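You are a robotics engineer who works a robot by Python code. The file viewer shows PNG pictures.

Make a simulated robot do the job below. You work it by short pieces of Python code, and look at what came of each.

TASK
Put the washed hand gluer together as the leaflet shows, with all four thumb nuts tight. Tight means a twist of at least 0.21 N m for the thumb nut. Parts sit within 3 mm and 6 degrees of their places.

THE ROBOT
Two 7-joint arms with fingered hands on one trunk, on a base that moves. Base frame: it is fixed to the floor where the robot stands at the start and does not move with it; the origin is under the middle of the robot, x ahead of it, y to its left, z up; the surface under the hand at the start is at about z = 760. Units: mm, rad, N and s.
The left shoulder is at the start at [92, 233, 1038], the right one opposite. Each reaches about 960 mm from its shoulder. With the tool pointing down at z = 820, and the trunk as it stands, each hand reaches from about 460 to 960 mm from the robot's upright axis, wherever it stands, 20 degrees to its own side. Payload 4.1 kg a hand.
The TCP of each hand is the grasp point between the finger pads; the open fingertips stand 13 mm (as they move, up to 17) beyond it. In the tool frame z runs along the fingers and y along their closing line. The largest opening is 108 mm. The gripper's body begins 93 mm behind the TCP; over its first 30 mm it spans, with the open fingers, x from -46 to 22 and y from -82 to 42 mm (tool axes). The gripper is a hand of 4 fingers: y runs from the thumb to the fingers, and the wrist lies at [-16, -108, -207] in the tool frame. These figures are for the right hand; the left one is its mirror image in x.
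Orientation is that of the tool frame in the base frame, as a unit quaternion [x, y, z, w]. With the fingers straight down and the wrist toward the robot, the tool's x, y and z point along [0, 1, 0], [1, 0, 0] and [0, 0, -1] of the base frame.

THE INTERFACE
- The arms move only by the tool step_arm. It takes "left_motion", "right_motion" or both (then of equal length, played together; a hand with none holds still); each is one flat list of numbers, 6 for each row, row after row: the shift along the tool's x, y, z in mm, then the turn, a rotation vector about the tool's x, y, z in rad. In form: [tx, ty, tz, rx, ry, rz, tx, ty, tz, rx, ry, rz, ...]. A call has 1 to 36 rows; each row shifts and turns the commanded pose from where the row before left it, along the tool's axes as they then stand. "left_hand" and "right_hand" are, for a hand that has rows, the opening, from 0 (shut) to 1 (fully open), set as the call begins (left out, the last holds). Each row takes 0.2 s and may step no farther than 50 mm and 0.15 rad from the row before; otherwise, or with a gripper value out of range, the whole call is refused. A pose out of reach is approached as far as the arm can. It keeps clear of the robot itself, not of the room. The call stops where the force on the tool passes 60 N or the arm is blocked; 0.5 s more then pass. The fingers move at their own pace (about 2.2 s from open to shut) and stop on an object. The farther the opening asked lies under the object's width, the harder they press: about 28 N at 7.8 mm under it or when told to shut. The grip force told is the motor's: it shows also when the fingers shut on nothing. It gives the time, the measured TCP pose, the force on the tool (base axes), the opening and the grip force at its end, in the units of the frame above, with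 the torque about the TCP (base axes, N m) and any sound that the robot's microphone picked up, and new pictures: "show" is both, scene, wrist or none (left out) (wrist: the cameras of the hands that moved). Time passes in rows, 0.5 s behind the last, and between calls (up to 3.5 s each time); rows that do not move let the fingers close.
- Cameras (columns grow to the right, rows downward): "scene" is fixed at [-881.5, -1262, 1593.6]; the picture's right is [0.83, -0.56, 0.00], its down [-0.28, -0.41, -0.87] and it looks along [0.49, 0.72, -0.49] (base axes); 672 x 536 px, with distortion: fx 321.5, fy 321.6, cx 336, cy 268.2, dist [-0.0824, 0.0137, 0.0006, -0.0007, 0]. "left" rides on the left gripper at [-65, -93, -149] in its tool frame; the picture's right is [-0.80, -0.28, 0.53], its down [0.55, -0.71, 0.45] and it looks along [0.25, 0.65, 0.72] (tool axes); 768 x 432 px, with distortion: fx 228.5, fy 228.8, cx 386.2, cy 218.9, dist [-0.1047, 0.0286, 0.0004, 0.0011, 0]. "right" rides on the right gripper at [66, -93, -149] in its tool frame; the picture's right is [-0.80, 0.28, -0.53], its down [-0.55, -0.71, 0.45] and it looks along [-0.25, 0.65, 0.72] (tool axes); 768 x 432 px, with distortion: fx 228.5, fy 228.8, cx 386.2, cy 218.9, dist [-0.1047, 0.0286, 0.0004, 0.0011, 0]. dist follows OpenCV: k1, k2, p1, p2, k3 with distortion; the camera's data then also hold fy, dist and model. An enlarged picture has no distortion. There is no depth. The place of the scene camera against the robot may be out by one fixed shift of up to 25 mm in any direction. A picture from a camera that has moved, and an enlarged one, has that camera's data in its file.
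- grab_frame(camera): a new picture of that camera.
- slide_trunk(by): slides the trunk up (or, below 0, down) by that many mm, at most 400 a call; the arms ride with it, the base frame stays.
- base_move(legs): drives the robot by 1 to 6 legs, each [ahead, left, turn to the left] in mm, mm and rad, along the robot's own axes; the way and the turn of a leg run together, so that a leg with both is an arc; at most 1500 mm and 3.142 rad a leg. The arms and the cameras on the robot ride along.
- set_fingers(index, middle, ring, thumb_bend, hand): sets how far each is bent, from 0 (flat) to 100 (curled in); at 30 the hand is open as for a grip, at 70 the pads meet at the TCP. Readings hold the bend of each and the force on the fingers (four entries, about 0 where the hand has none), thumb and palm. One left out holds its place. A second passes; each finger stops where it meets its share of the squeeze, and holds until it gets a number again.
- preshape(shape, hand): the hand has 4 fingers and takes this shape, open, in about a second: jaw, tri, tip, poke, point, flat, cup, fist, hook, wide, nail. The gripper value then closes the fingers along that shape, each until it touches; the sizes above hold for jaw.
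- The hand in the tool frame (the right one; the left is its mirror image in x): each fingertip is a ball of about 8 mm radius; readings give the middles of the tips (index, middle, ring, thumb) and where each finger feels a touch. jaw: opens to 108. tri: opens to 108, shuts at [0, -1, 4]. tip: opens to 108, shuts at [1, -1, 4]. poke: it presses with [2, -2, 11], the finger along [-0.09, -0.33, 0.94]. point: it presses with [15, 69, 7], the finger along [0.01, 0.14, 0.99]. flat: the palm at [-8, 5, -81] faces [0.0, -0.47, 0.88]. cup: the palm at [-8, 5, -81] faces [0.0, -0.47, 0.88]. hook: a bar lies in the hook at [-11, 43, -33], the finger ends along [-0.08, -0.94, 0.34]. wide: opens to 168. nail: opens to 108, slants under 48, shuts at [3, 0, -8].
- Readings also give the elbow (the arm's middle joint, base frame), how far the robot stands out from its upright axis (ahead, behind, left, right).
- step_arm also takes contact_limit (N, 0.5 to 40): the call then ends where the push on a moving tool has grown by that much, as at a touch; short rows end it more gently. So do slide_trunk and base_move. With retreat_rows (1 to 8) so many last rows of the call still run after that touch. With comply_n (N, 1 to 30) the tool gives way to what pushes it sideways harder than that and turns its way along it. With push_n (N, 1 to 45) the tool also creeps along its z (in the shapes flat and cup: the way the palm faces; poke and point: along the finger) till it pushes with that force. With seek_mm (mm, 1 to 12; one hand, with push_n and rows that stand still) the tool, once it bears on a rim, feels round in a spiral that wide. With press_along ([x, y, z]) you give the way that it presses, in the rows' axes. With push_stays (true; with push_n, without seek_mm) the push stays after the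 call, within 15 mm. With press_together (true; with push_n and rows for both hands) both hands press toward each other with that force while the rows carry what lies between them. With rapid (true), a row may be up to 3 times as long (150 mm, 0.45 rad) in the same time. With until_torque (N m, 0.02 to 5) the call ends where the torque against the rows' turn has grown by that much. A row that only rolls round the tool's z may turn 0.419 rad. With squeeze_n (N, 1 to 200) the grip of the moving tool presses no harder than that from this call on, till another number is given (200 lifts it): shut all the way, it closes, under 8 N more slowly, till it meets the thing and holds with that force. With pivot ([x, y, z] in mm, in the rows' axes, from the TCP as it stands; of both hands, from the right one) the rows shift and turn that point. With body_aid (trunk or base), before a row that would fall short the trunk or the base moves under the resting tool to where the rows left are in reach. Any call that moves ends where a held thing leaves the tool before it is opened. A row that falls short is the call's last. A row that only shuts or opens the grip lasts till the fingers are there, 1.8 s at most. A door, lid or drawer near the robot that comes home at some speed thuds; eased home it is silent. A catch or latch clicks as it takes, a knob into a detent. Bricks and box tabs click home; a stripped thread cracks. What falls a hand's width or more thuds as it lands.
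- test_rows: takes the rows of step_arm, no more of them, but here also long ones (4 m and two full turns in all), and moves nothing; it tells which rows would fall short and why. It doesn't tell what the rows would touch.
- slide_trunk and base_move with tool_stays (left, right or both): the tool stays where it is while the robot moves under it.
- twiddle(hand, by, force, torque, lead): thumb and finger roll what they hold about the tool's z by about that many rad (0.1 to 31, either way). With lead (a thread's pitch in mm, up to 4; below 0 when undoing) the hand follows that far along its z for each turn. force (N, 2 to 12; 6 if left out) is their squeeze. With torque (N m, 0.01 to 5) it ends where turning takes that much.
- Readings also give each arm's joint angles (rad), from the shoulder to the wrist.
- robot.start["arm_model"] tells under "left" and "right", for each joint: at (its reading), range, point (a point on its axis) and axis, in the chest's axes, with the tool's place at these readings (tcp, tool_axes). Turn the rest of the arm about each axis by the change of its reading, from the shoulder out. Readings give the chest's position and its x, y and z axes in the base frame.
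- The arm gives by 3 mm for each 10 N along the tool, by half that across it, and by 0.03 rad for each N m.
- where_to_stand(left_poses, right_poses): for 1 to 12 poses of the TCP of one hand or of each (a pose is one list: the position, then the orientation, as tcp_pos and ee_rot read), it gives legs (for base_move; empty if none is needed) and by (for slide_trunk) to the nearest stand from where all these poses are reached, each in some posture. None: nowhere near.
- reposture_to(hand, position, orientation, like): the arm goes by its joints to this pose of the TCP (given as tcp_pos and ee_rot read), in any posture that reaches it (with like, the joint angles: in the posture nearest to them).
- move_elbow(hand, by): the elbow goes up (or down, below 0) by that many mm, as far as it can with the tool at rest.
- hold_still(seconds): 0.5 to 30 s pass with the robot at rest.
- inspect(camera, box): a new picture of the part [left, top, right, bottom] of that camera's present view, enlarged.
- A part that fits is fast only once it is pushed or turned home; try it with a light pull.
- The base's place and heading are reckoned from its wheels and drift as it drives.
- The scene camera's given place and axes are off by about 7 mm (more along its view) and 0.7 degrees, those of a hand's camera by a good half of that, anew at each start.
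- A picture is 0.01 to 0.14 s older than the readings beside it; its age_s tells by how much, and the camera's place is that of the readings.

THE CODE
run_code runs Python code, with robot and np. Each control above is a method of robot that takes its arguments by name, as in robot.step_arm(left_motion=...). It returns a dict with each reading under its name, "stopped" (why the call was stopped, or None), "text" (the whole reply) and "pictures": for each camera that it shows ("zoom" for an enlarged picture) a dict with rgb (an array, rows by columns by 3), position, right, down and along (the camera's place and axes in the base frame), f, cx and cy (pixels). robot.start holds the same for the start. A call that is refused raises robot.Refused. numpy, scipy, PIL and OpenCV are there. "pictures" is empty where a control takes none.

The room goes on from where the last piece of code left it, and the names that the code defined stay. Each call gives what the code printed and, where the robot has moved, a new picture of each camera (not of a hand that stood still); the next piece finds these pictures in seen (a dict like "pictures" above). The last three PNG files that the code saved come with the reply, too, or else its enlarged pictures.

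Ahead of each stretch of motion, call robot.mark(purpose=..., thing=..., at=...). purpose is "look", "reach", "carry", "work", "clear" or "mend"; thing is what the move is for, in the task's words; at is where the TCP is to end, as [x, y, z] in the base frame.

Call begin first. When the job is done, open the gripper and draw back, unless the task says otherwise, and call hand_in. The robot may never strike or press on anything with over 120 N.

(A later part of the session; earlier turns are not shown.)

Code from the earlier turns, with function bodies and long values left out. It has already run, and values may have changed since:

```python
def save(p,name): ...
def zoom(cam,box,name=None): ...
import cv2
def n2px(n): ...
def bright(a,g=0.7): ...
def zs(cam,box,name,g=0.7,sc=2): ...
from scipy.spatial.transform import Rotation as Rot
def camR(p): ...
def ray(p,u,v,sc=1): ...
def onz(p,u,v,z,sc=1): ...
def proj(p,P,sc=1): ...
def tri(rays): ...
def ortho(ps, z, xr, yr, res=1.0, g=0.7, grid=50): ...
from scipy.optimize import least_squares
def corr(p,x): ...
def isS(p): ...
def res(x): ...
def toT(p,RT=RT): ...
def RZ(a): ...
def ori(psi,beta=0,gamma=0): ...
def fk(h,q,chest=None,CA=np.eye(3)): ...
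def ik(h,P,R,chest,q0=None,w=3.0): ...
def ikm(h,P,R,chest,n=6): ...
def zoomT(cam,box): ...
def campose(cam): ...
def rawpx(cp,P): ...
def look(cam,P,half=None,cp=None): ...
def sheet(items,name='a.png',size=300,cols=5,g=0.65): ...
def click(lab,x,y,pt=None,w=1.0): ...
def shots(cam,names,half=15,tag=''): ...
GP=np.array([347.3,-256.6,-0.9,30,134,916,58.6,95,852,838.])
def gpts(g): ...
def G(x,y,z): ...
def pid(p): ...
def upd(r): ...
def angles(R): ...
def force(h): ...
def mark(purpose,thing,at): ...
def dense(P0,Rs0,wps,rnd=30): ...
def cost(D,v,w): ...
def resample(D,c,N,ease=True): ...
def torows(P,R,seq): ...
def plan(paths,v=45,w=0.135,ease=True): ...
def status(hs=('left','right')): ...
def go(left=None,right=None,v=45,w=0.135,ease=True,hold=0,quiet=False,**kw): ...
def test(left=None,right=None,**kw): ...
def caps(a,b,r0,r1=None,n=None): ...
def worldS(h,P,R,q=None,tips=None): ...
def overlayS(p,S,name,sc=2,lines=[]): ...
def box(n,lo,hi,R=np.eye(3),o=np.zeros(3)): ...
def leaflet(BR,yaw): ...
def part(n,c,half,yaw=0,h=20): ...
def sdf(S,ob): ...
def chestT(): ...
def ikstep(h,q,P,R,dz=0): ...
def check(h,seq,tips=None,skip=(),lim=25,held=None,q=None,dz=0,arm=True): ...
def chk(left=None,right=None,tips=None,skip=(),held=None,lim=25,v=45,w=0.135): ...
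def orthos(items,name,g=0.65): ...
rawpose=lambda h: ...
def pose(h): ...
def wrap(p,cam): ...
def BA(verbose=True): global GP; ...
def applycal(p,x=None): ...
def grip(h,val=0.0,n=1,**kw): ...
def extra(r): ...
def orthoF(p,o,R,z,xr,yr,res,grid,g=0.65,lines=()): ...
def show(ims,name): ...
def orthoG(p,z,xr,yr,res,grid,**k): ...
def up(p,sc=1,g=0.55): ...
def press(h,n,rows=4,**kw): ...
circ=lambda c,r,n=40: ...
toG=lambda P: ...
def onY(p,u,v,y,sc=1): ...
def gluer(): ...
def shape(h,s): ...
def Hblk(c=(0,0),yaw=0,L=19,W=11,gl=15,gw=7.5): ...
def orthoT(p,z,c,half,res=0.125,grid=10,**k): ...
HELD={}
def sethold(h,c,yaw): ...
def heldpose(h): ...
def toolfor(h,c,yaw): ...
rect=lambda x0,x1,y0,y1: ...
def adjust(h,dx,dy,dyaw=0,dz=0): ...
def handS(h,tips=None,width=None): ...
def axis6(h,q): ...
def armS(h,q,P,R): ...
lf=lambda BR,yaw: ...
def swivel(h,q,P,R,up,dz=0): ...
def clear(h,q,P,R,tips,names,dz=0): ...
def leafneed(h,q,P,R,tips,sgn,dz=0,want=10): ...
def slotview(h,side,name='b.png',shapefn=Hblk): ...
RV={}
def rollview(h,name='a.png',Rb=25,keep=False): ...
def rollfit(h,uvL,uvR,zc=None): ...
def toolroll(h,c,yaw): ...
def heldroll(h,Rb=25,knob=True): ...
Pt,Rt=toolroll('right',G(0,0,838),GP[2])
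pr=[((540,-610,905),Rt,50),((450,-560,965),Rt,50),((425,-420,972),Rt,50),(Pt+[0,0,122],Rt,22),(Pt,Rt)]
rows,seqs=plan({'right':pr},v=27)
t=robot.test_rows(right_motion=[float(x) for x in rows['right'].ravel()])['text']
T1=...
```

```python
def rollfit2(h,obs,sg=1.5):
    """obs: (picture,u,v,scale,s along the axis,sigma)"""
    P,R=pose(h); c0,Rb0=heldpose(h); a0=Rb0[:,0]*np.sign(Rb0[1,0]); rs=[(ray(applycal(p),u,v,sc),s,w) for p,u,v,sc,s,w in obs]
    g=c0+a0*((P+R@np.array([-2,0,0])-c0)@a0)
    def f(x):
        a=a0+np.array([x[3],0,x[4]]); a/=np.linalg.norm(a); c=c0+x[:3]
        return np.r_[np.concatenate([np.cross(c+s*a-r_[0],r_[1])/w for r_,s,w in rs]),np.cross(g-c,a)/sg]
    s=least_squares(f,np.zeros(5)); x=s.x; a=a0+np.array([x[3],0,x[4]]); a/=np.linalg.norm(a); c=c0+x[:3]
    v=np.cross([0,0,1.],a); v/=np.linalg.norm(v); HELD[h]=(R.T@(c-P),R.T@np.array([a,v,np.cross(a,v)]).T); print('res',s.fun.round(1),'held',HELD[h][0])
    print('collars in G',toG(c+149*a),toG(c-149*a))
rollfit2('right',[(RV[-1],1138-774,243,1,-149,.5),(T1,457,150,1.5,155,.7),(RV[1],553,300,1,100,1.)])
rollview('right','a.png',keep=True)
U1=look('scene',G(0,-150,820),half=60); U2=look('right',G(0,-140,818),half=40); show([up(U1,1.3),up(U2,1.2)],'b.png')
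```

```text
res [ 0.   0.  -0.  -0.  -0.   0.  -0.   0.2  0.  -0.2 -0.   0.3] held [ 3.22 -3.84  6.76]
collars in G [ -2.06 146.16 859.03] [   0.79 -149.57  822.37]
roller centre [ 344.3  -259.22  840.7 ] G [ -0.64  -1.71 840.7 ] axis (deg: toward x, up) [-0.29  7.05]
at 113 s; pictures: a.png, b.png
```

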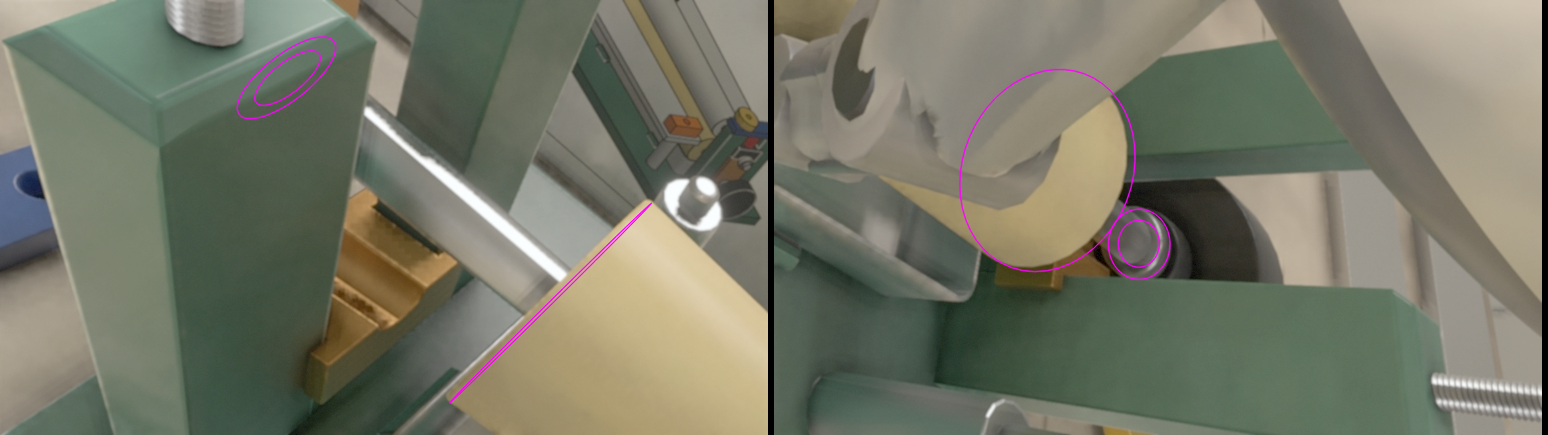

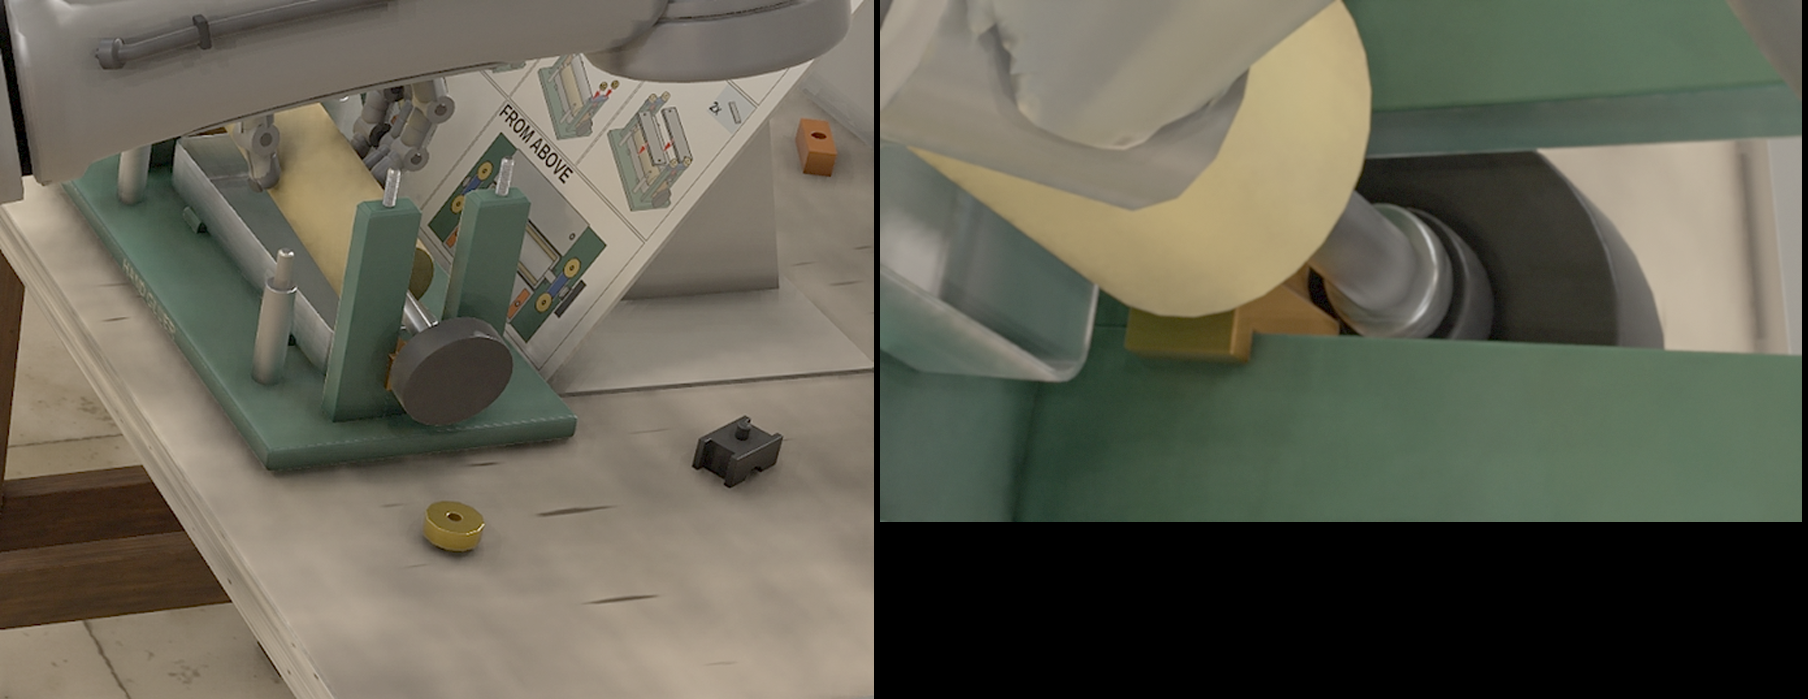

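```python
P,R=pose('right')
r=go(right=[(P+[0.5,0.6,-24],R)],v=3.5,contact_limit=12)
def leftcollar(z,name='b.png',zb=811.5):
    T=look('left',G(0,148,z),half=50); q=applycal(T); im=up(T,1.5)
    for ln in[[G(9*np.cos(t),155,z+9*np.sin(t)) for t in np.linspace(0,6.3,50)],[G(x,y,zb) for x,y in Hblk((0,135),0)]]: cv2.polylines(im,[np.int32(proj(q,np.array(ln),1.5)*16)],False,(255,0,255),1,cv2.LINE_AA,4)
    U=look('right',G(0,-140,z),half=40); show([im,up(U,1)],name); return T,U
T2,U2=leftcollar(822)
```

```text
right P [ 348.5  -259.73  824.32] ang [ 0.2  -7.83  0.19] F [-0.87 -0.25 -2.2 ] M [-0.4  -0.02 -0.2 ] w 34.7 grip 27.8 ff [14.4, 9.6, 7.3, 0.0, 27.8, 0.0] [[8.9, 20.9, 4.7], [-9.7, 20.9, 4.4], [-27.3, 18.6, 1.8], [-3.3, -29.3, 3.1]] 
   q [ 1.7   0.59 -1.58  2.36  1.04 -1.69  2.1 ] elbow [ 323. -572. 1115.] chest z 1020.1
at 115 s; pictures: scene, right, b.png
```

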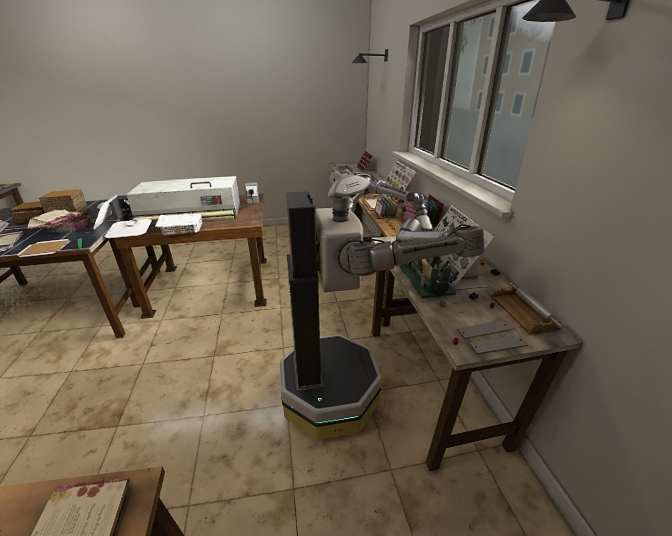

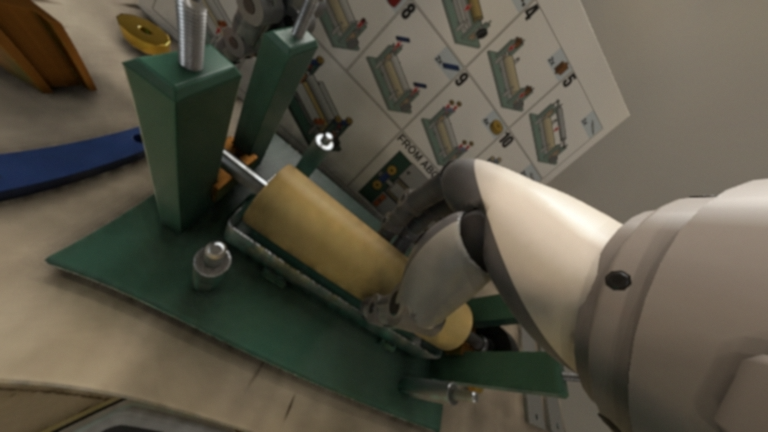

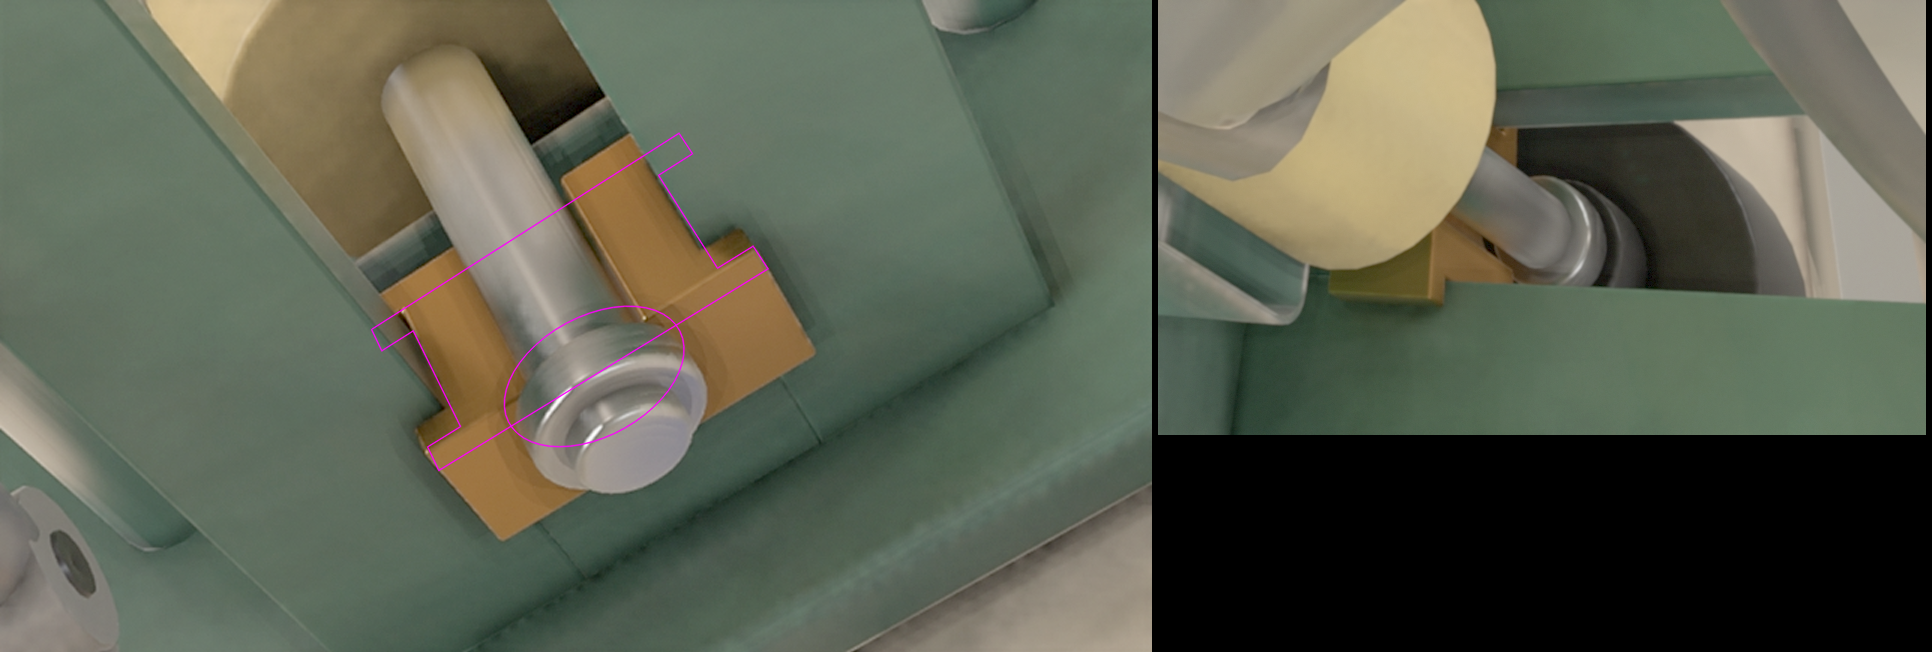

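```python
def sideG(p,x,yr,zr,res=0.1,lines=(),g=.5):
    """view on the plane X_G=x: up is z, left is +Y"""
    Rf=RZ(GP[2])@np.array([[0,0,1.],[0,1,0],[-1,0,0]]).T
    return orthoF(p,G(x,0,0),Rf,0,zr,yr,res,10,g=g,lines=[[(z,y) for y,z in ln] for ln in lines])
U3=look('scene',G(0,-150,820),half=60)
blk=lambda s:rect(s*124,s*146,793.5,811.5)
show([sideG(U2,0,(-175,-105),(785,845),lines=[blk(-1)]),sideG(T2,0,(105,175),(785,845),lines=[blk(1)])],'a.png')
show([up(U3,2)],'b.png')
U4=look('left',G(0,-130,820),half=45); show([up(U4,2)],'c.png')
```

```text
at 115 s; pictures: a.png, b.png, c.png
```

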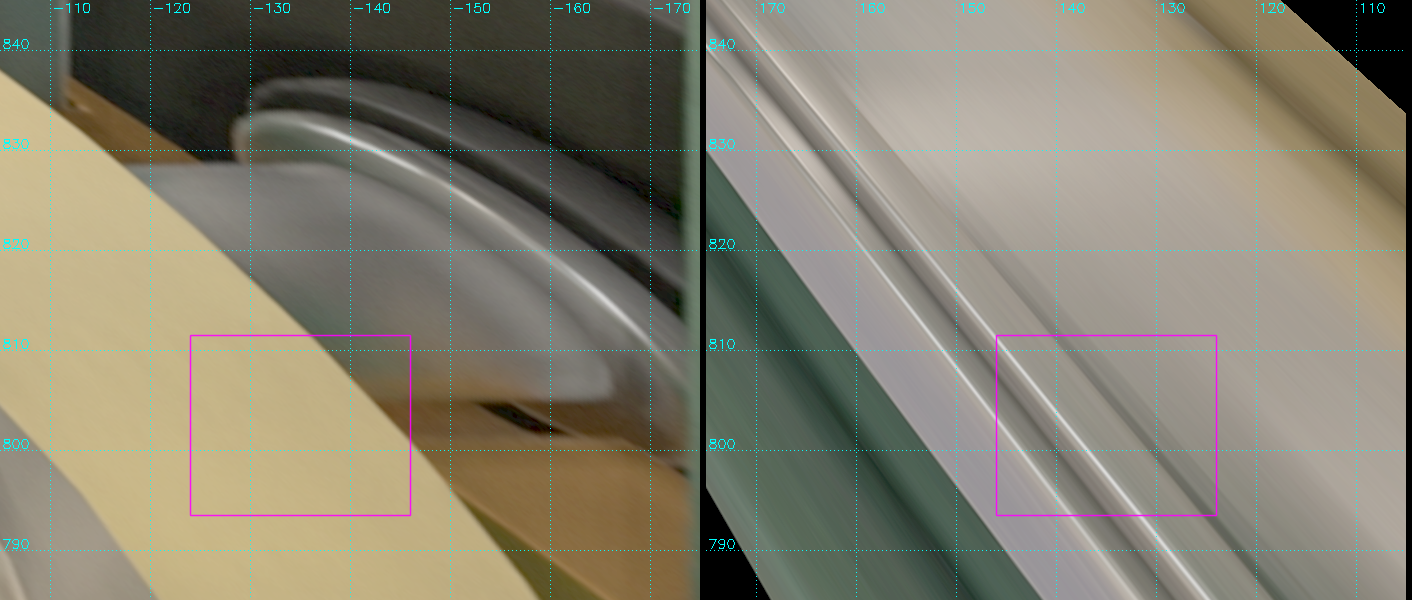

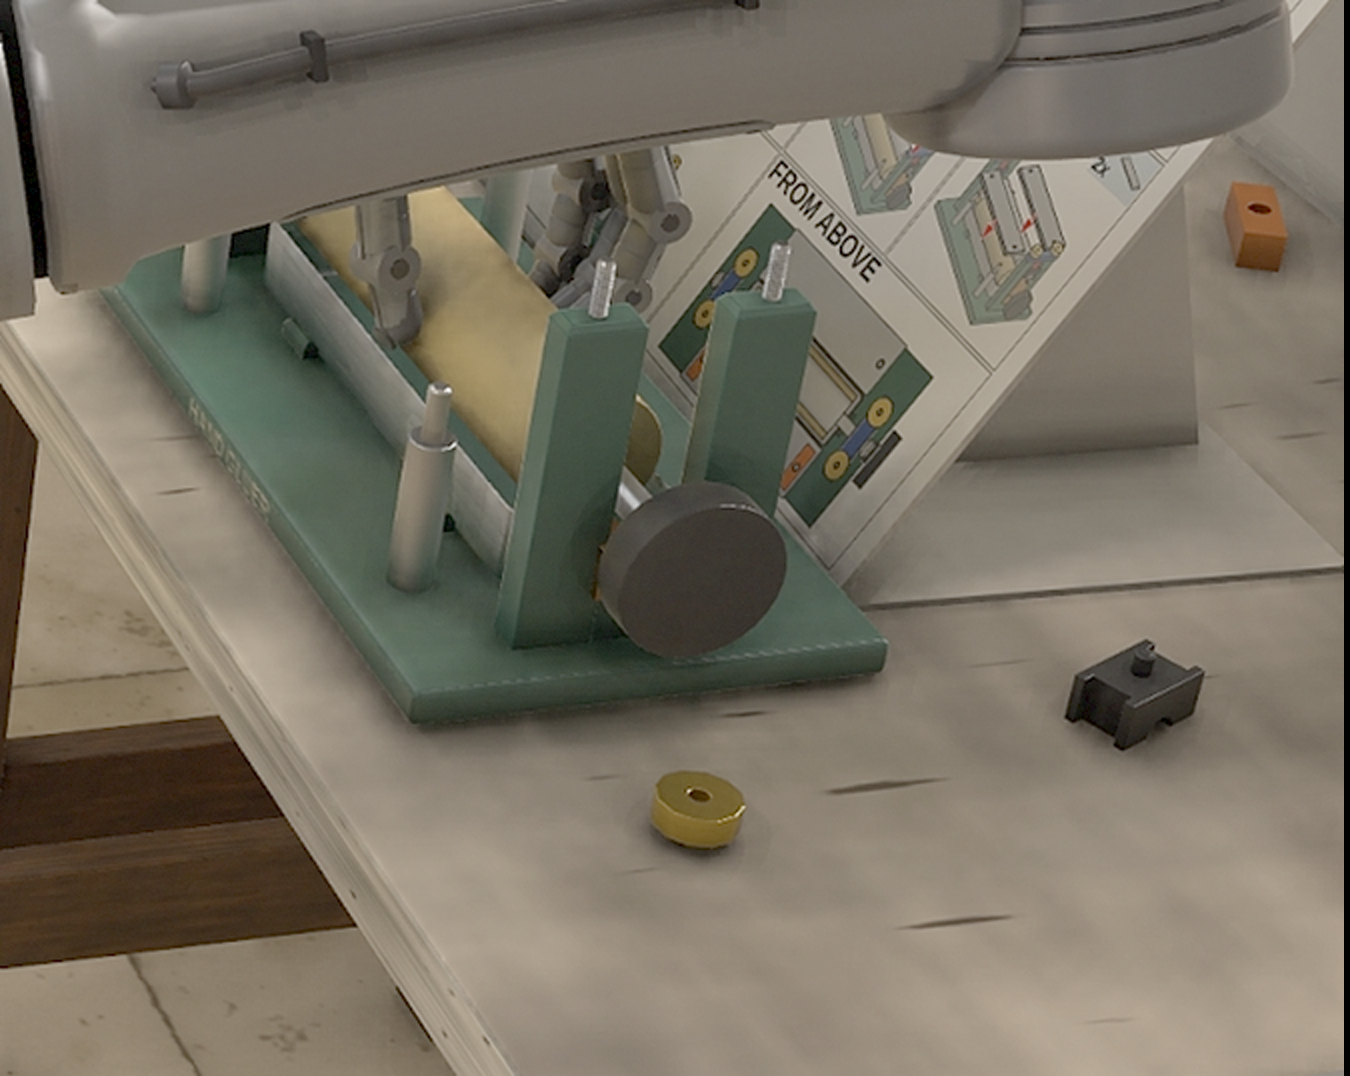

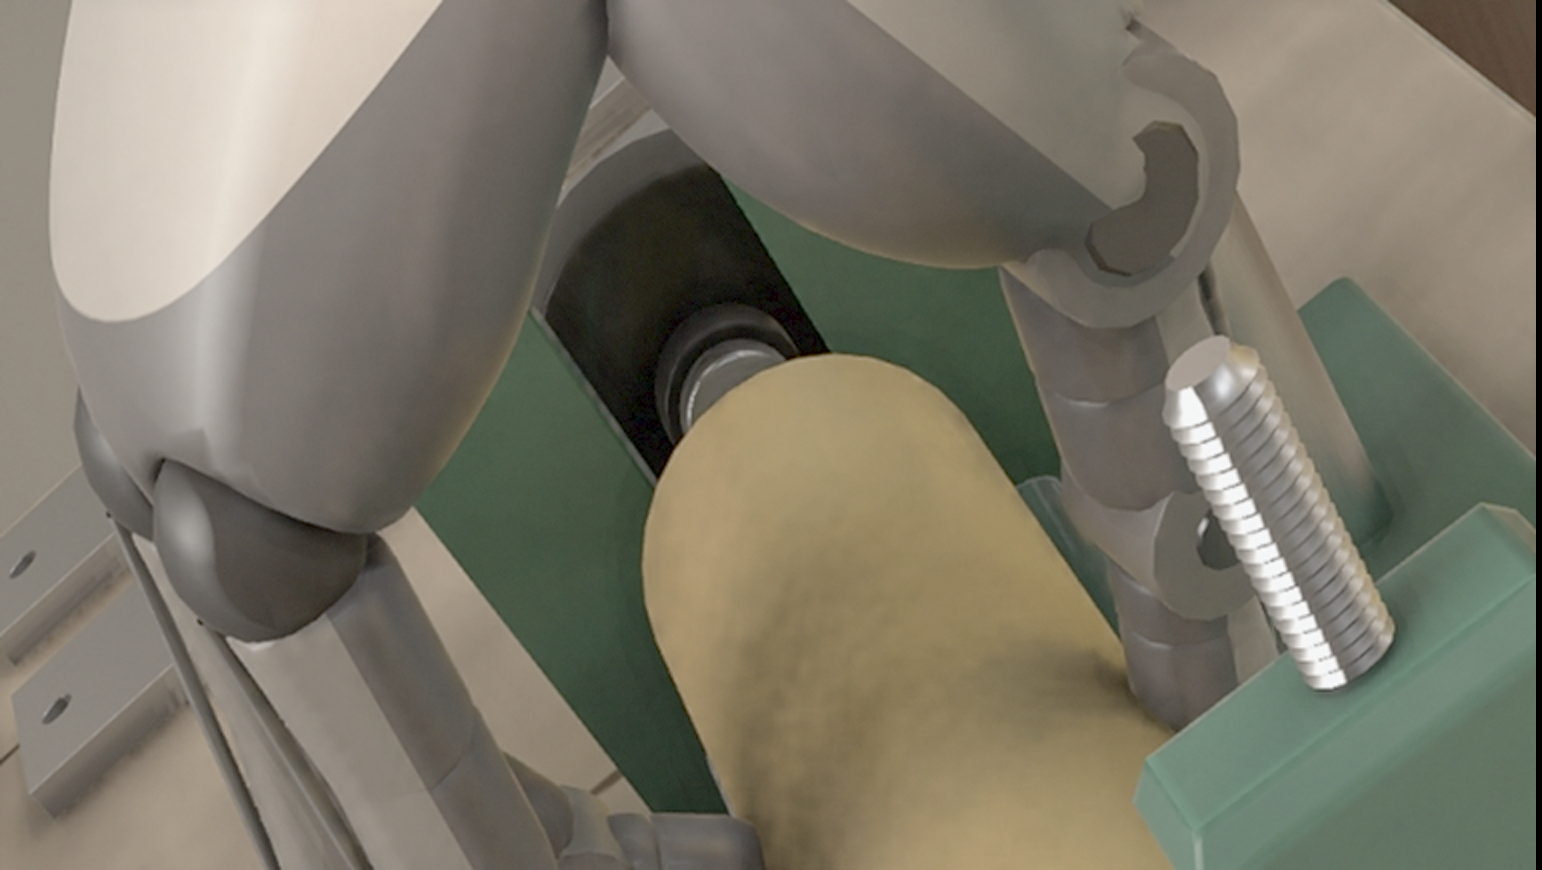

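```python
X,e=tri([ray(applycal(U2),400,231),ray(applycal(U4),742,402,2)]); print('right collar',toG(X),e)
for y in(-146,-149,-152): print(y,onY(applycal(U2),400,231,y),onY(applycal(U4),742,402,y,2))
for y in(-180,-183): print('knob',onY(applycal(U3),706,581,y,2))
for y in(153,155,157): print('left collar',onY(applycal(T2),617,418,y,1.5))
print('left body face',onY(applycal(T2),440,103,100,1.5))
c,Rb=heldpose('right'); print(toG(c))
```

```text
right collar [   0.   -149.84  820.78] [0.1, 0.1]
-146 [  -1.43 -146.    823.24] [  -0.16 -146.    822.2 ]
-149 [  -0.28 -149.    821.4 ] [  -0.07 -149.    821.02]
-152 [   0.87 -152.    819.55] [   0.02 -152.    819.84]
knob [  -1.16 -180.    821.69]
knob [  -3.07 -183.    823.88]
left collar [  0.64 153.   812.38]
left collar [  0.46 155.   814.91]
left collar [  0.27 157.   817.44]
left body face [  0.84 100.   811.44]
[ -0.31   0.04 817.2 ]
at 115 s; pictures: none, as the robot has not moved
```

```python
u2=applycal(U2)
for n,(u,v) in {'ear top':(287,303),'ear bottom':(172,298)}.items(): print(n,onY(u2,u,v,-124))
U5=look('right',G(0,-140,812)); q=applycal(U5); im=up(U5,2,.45)
for z in(811.5,793.5): cv2.polylines(im,[np.int32(proj(q,np.array([G(x,y,z) for x,y in Hblk((0,-135),0)]),2)*16)],False,(255,0,255),1,cv2.LINE_AA,4)
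show([im],'a.png')
```

```text
ear top [ -20.51 -124.    818.09]
ear bottom [ -20.78 -124.    796.41]
at 115 s; pictures: a.png
```

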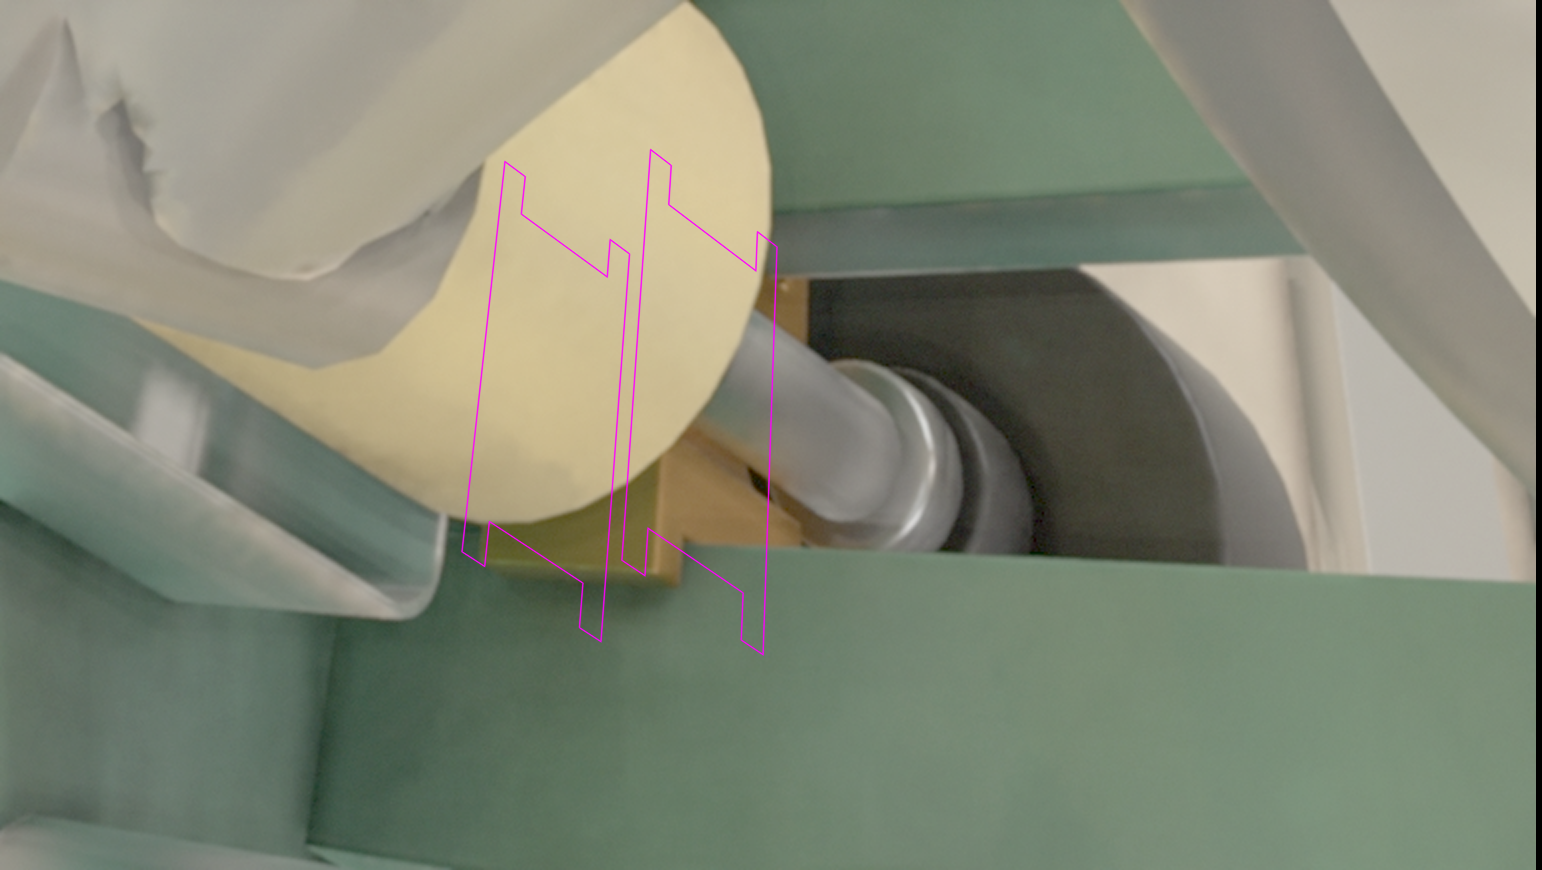

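```python
P,R=pose('right')
r=go(right=[(P+[0,0,-4],R)],v=2,ease=False,hold=3,contact_limit=8)
U5=look('right',G(0,-140,812)); U3=look('scene',G(0,-150,820),half=60)
show([up(U5,1.3,.45),up(U3,1.3)],'a.png')
```

```text
STOPPED stopped in row 4 (right hand): the force on the tool changed by as much as was asked; the commanded pose now lies on the row's line, as far along as the tool got
  >> stopped in row 4 (right hand): the force on the tool changed by as much as was asked; the commanded pose now lies on the row's line, as far along as the tool got
right P [ 348.38 -259.4   824.73] ang [ 0.13 -8.45  0.14] F [-0.79  0.86 -4.8 ] M [-0.37 -0.02 -0.09] w 34.6 grip 28.0 ff [14.2, 9.2, 7.1, 0.1, 27.6, 0.0] [[8.7, 20.8, 6.5], [-9.1, 21.4, 5.1], [-26.6, 18.5, 2.3], [-3.1, -29.3, 3.1]] 
   q [ 1.7   0.58 -1.58  2.35  1.04 -1.7   2.1 ] elbow [ 320. -570. 1110.] chest z 1019.9
at 116 s; pictures: scene, a.png
```

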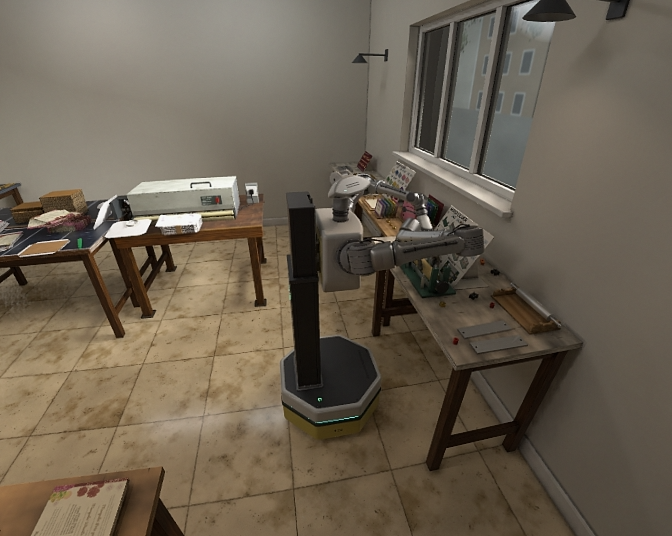

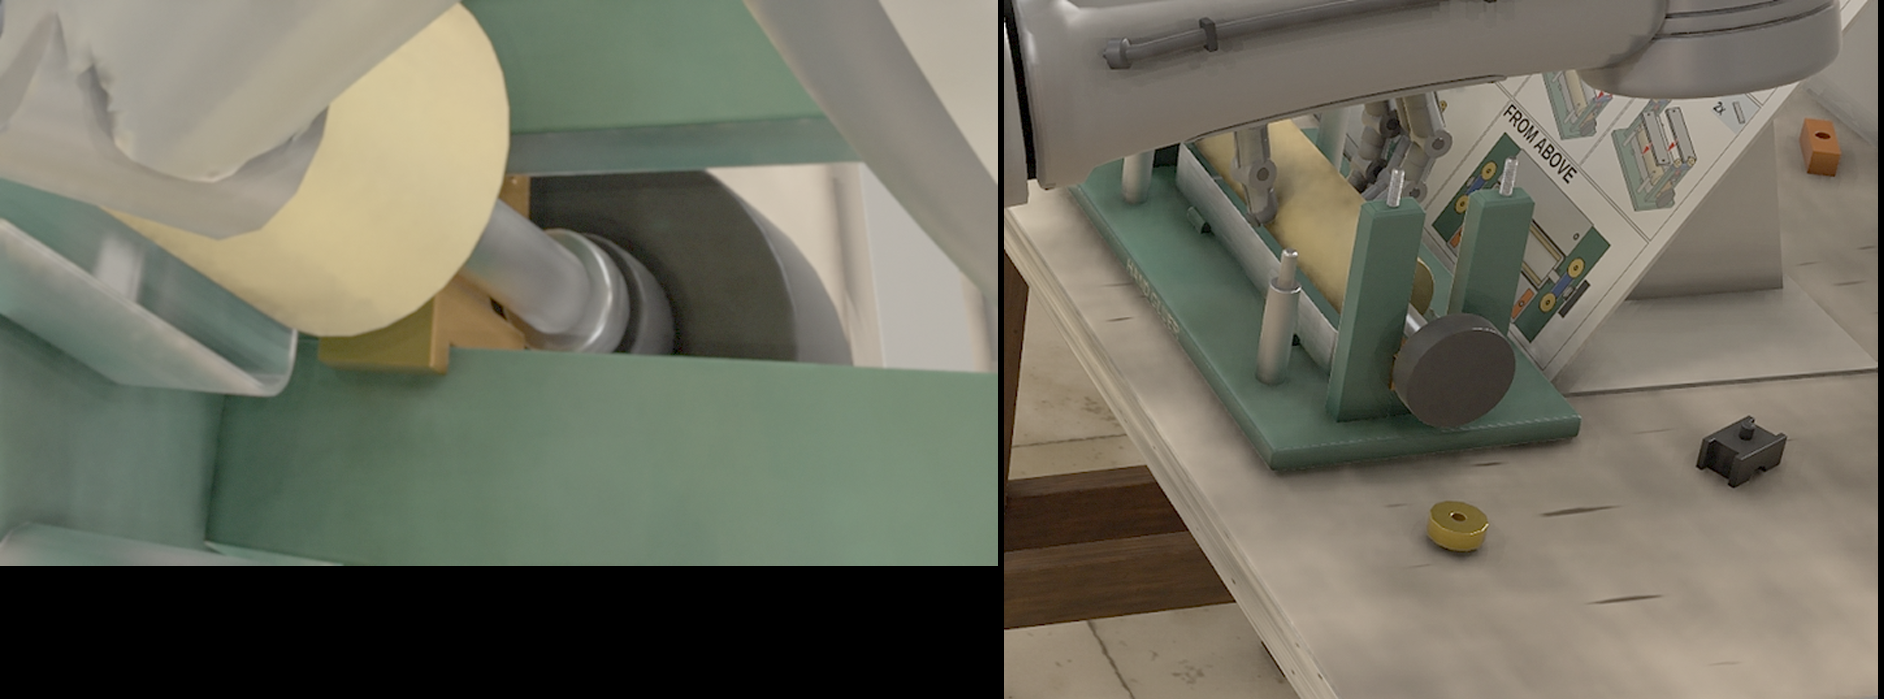

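```python
P,R=pose('right')
r=go(right=[(P+[0,-2.2,0],R,0.1),(P+[0,-2.2,-4.5],R)],v=1.2,ease=False,hold=2,contact_limit=10)
U5=look('right',G(0,-140,812)); T2=look('left',G(0,148,815),half=50)
show([up(U5,1.2,.45),up(T2,1.2)],'a.png')
```

```text
right P [ 348.76 -260.88  821.9 ] ang [ 0.35 -8.35  0.08] F [1.05 0.33 1.8 ] M [-0.29 -0.03  0.  ] w 35.1 grip 27.7 ff [14.7, 9.8, 6.8, 0.1, 27.2, 0.1] [[8.0, 21.1, 3.8], [-9.0, 20.2, 5.2], [-27.2, 19.3, 1.7], [-3.1, -28.5, 3.4]] 
   q [ 1.7   0.58 -1.58  2.36  1.03 -1.7   2.1 ] elbow [ 322. -571. 1113.] chest z 1020.1
at 118 s; pictures: scene, a.png
```

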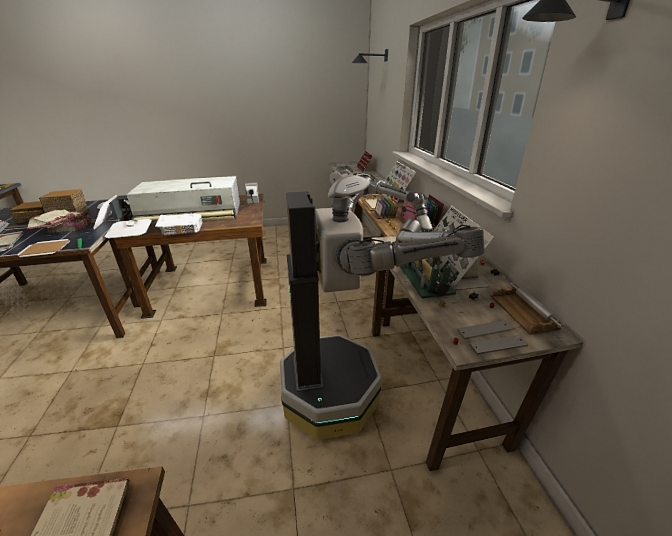

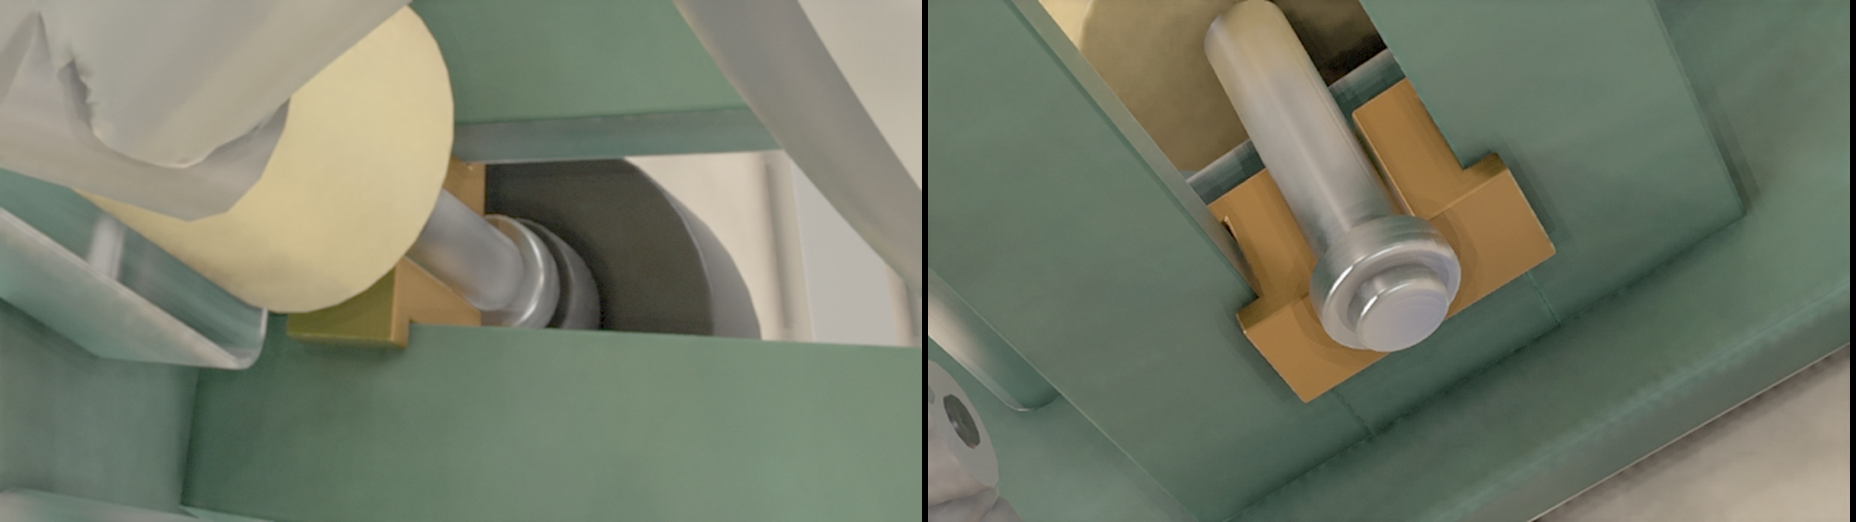

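```python
mark('clear','glue roller',(690,-590,880))
r=grip('right',0.62); HELD.pop('right')
box('glue',(-25,-100,790),(25,100,840),RZ(GP[2]),G(0,0,0)); box('knob',(-28,-180,787),(28,-160,843),RZ(GP[2]),G(0,0,0))
P,R=pose('right')
pr=[(P+[0,0,125],R,40),((425,-420,960),ori(0),60),((560,-590,930),ori(0),60),((680,-590,862),ori(0,0,-8))]
rows,seqs=plan({'right':pr},v=45); check('right',seqs['right'],lim=25)
J1=look('left',(412,-48,804),half=45); J1b=look('left',(352,5,804),half=45)
show([orthoT(J1,804,(412,-48),30,lines=[Hblk((412.2,-47.9),2.7)]),orthoT(J1b,804,(352,5),30,lines=[Hblk((352.5,5.3),84.2)]),up(J1b)],'a.png')
```

```text
right P [ 348.38 -262.06  822.86] ang [ 0.3  -8.98  0.29] F [-0.24  1.09  0.4 ] M [-0.03  0.01  0.01] w 68.7 grip 0.0 ff [0.0, 0.0, 0.0, 0.0, 0.0, 0.0]  
   q [ 1.7   0.58 -1.58  2.35  1.04 -1.7   2.09] elbow [ 322. -571. 1112.] chest z 1020.0
   tips [[7.7, 41.3, 3.9], [-9.5, 40.1, 4.2], [-26.7, 42.3, -0.7], [-4.3, -41.8, 3.0]]
right rows 16 ik err 0.4 end q [ 1.39  1.08 -1.41  1.53  1.02 -0.86  1.01] 
   near: {'glue': (4.3, 0, (-4, -42, 5))}
at 121 s; pictures: scene, right, a.png
```

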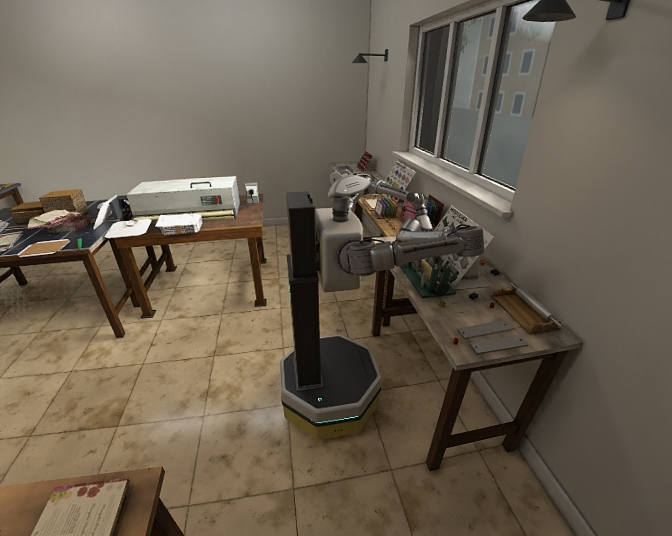

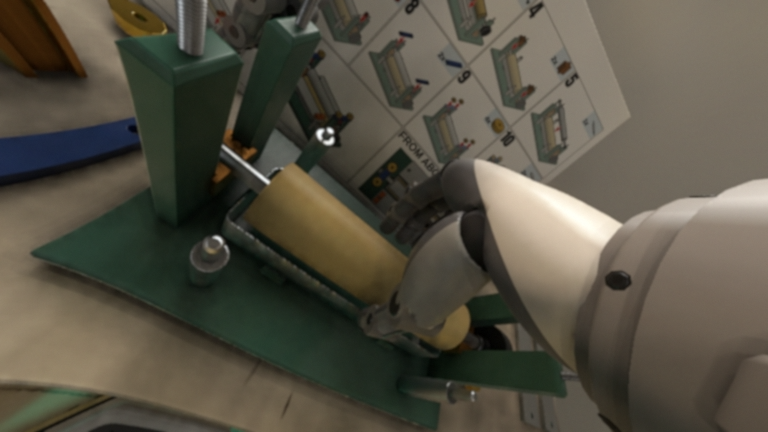

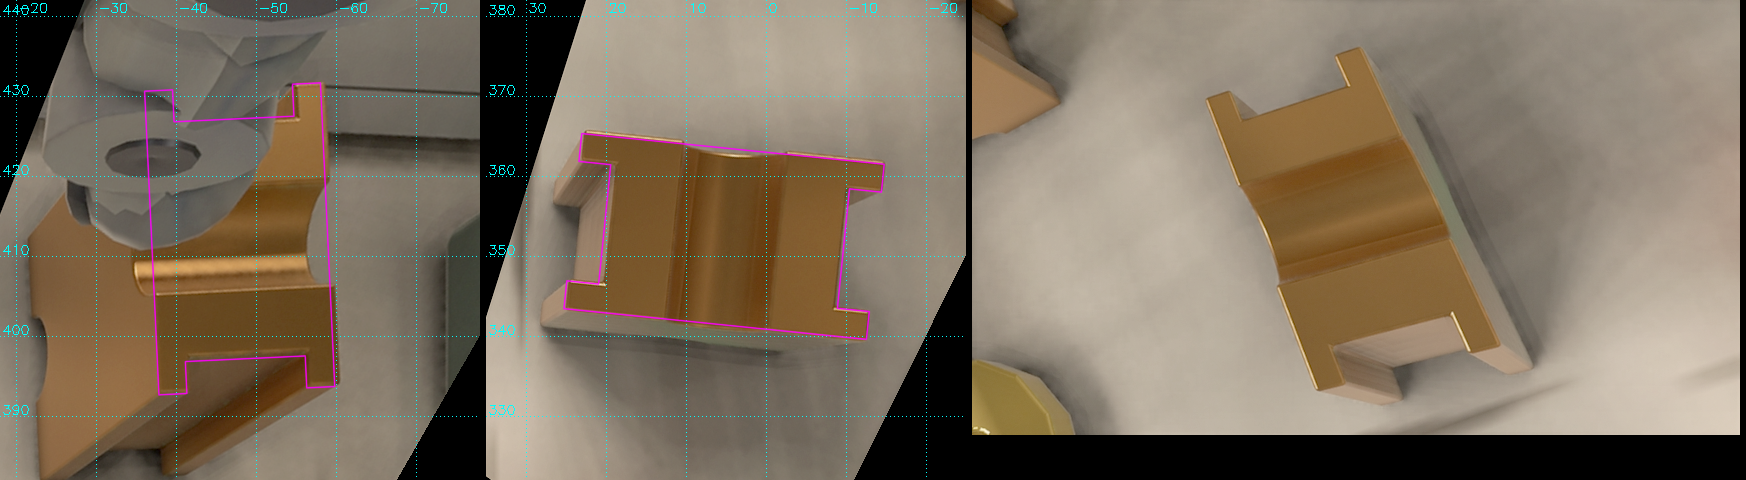

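```python
Rl=ori(-87.3)
pr=[(P+[0,0,125],R,40),((425,-420,960),ori(0),60),((560,-590,930),ori(0),60),((685,-588,862),ori(-0.3,0,-5))]
pl=[((404.5,-50.6,830),Rl,5),((404.5,-50.6,799),Rl)]
mark('reach','middle block (left hand) and steel roller (right hand)',(404.5,-50.6,799))
r=go(left=pl,right=pr,v=45,left_hand=0.32)
mark('work','middle block (grip)',(404.5,-50.6,799))
r=grip('left',0.0,squeeze_n=18)
J2=look('left',(405,-48,804),half=45)
show([orthoT(J2,804,(412,-48),30,lines=[Hblk((412.4,-48.2),2.7)]),up(J2)],'a.png')
```

```text
left P [403.92 -51.33 798.78] ang [-87.27  -0.25   0.03] F [-0.55 -0.23  0.1 ] M [-0.02 -0.01  0.  ] w 32.8 grip 0.2 ff [0.0, 0.0, 0.0, 0.1, 0.1, 0.0]  
   q [ 1.25  1.36 -1.22  2.08  2.02 -0.92 -0.69] elbow [ 156.  279. 1071.] chest z 1016.5
right P [ 684.06 -587.37  851.15] ang [-0.32  1.14 -4.84] F [-0.5 -0.1  0.6] M [ 0.01  0.01 -0.01] w 68.4 grip 0.1 ff [0.0, 0.0, 0.1, 0.0, 0.1, 0.0]  
   q [ 1.41  1.05 -1.42  1.48  1.1  -0.89  0.96] elbow [ 245. -756. 1066.] chest z 1016.5
left P [403.82 -51.45 798.7 ] ang [-87.27  -0.24   0.02] F [-0.42 -0.82 -0.5 ] M [-0.02 -0.03  0.01] w 15.3 grip 18.4 ff [10.8, 3.2, 4.0, 0.1, 17.8, 0.1] [[-9.0, 9.7, 4.9], [10.2, 8.6, 4.5], [26.4, 8.4, 0.6], [1.0, -14.0, 2.6]] 
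   q [ 1.24  1.36 -1.22  2.08  2.02 -0.92 -0.69] elbow [ 156.  279. 1071.] chest z 1016.5
   tips [[-9.1, 14.5, 4.8], [10.0, 14.1, 4.3], [27.2, 13.5, 1.3], [1.1, -20.2, 3.0]]
at 127 s; pictures: scene, right, left, a.png
```

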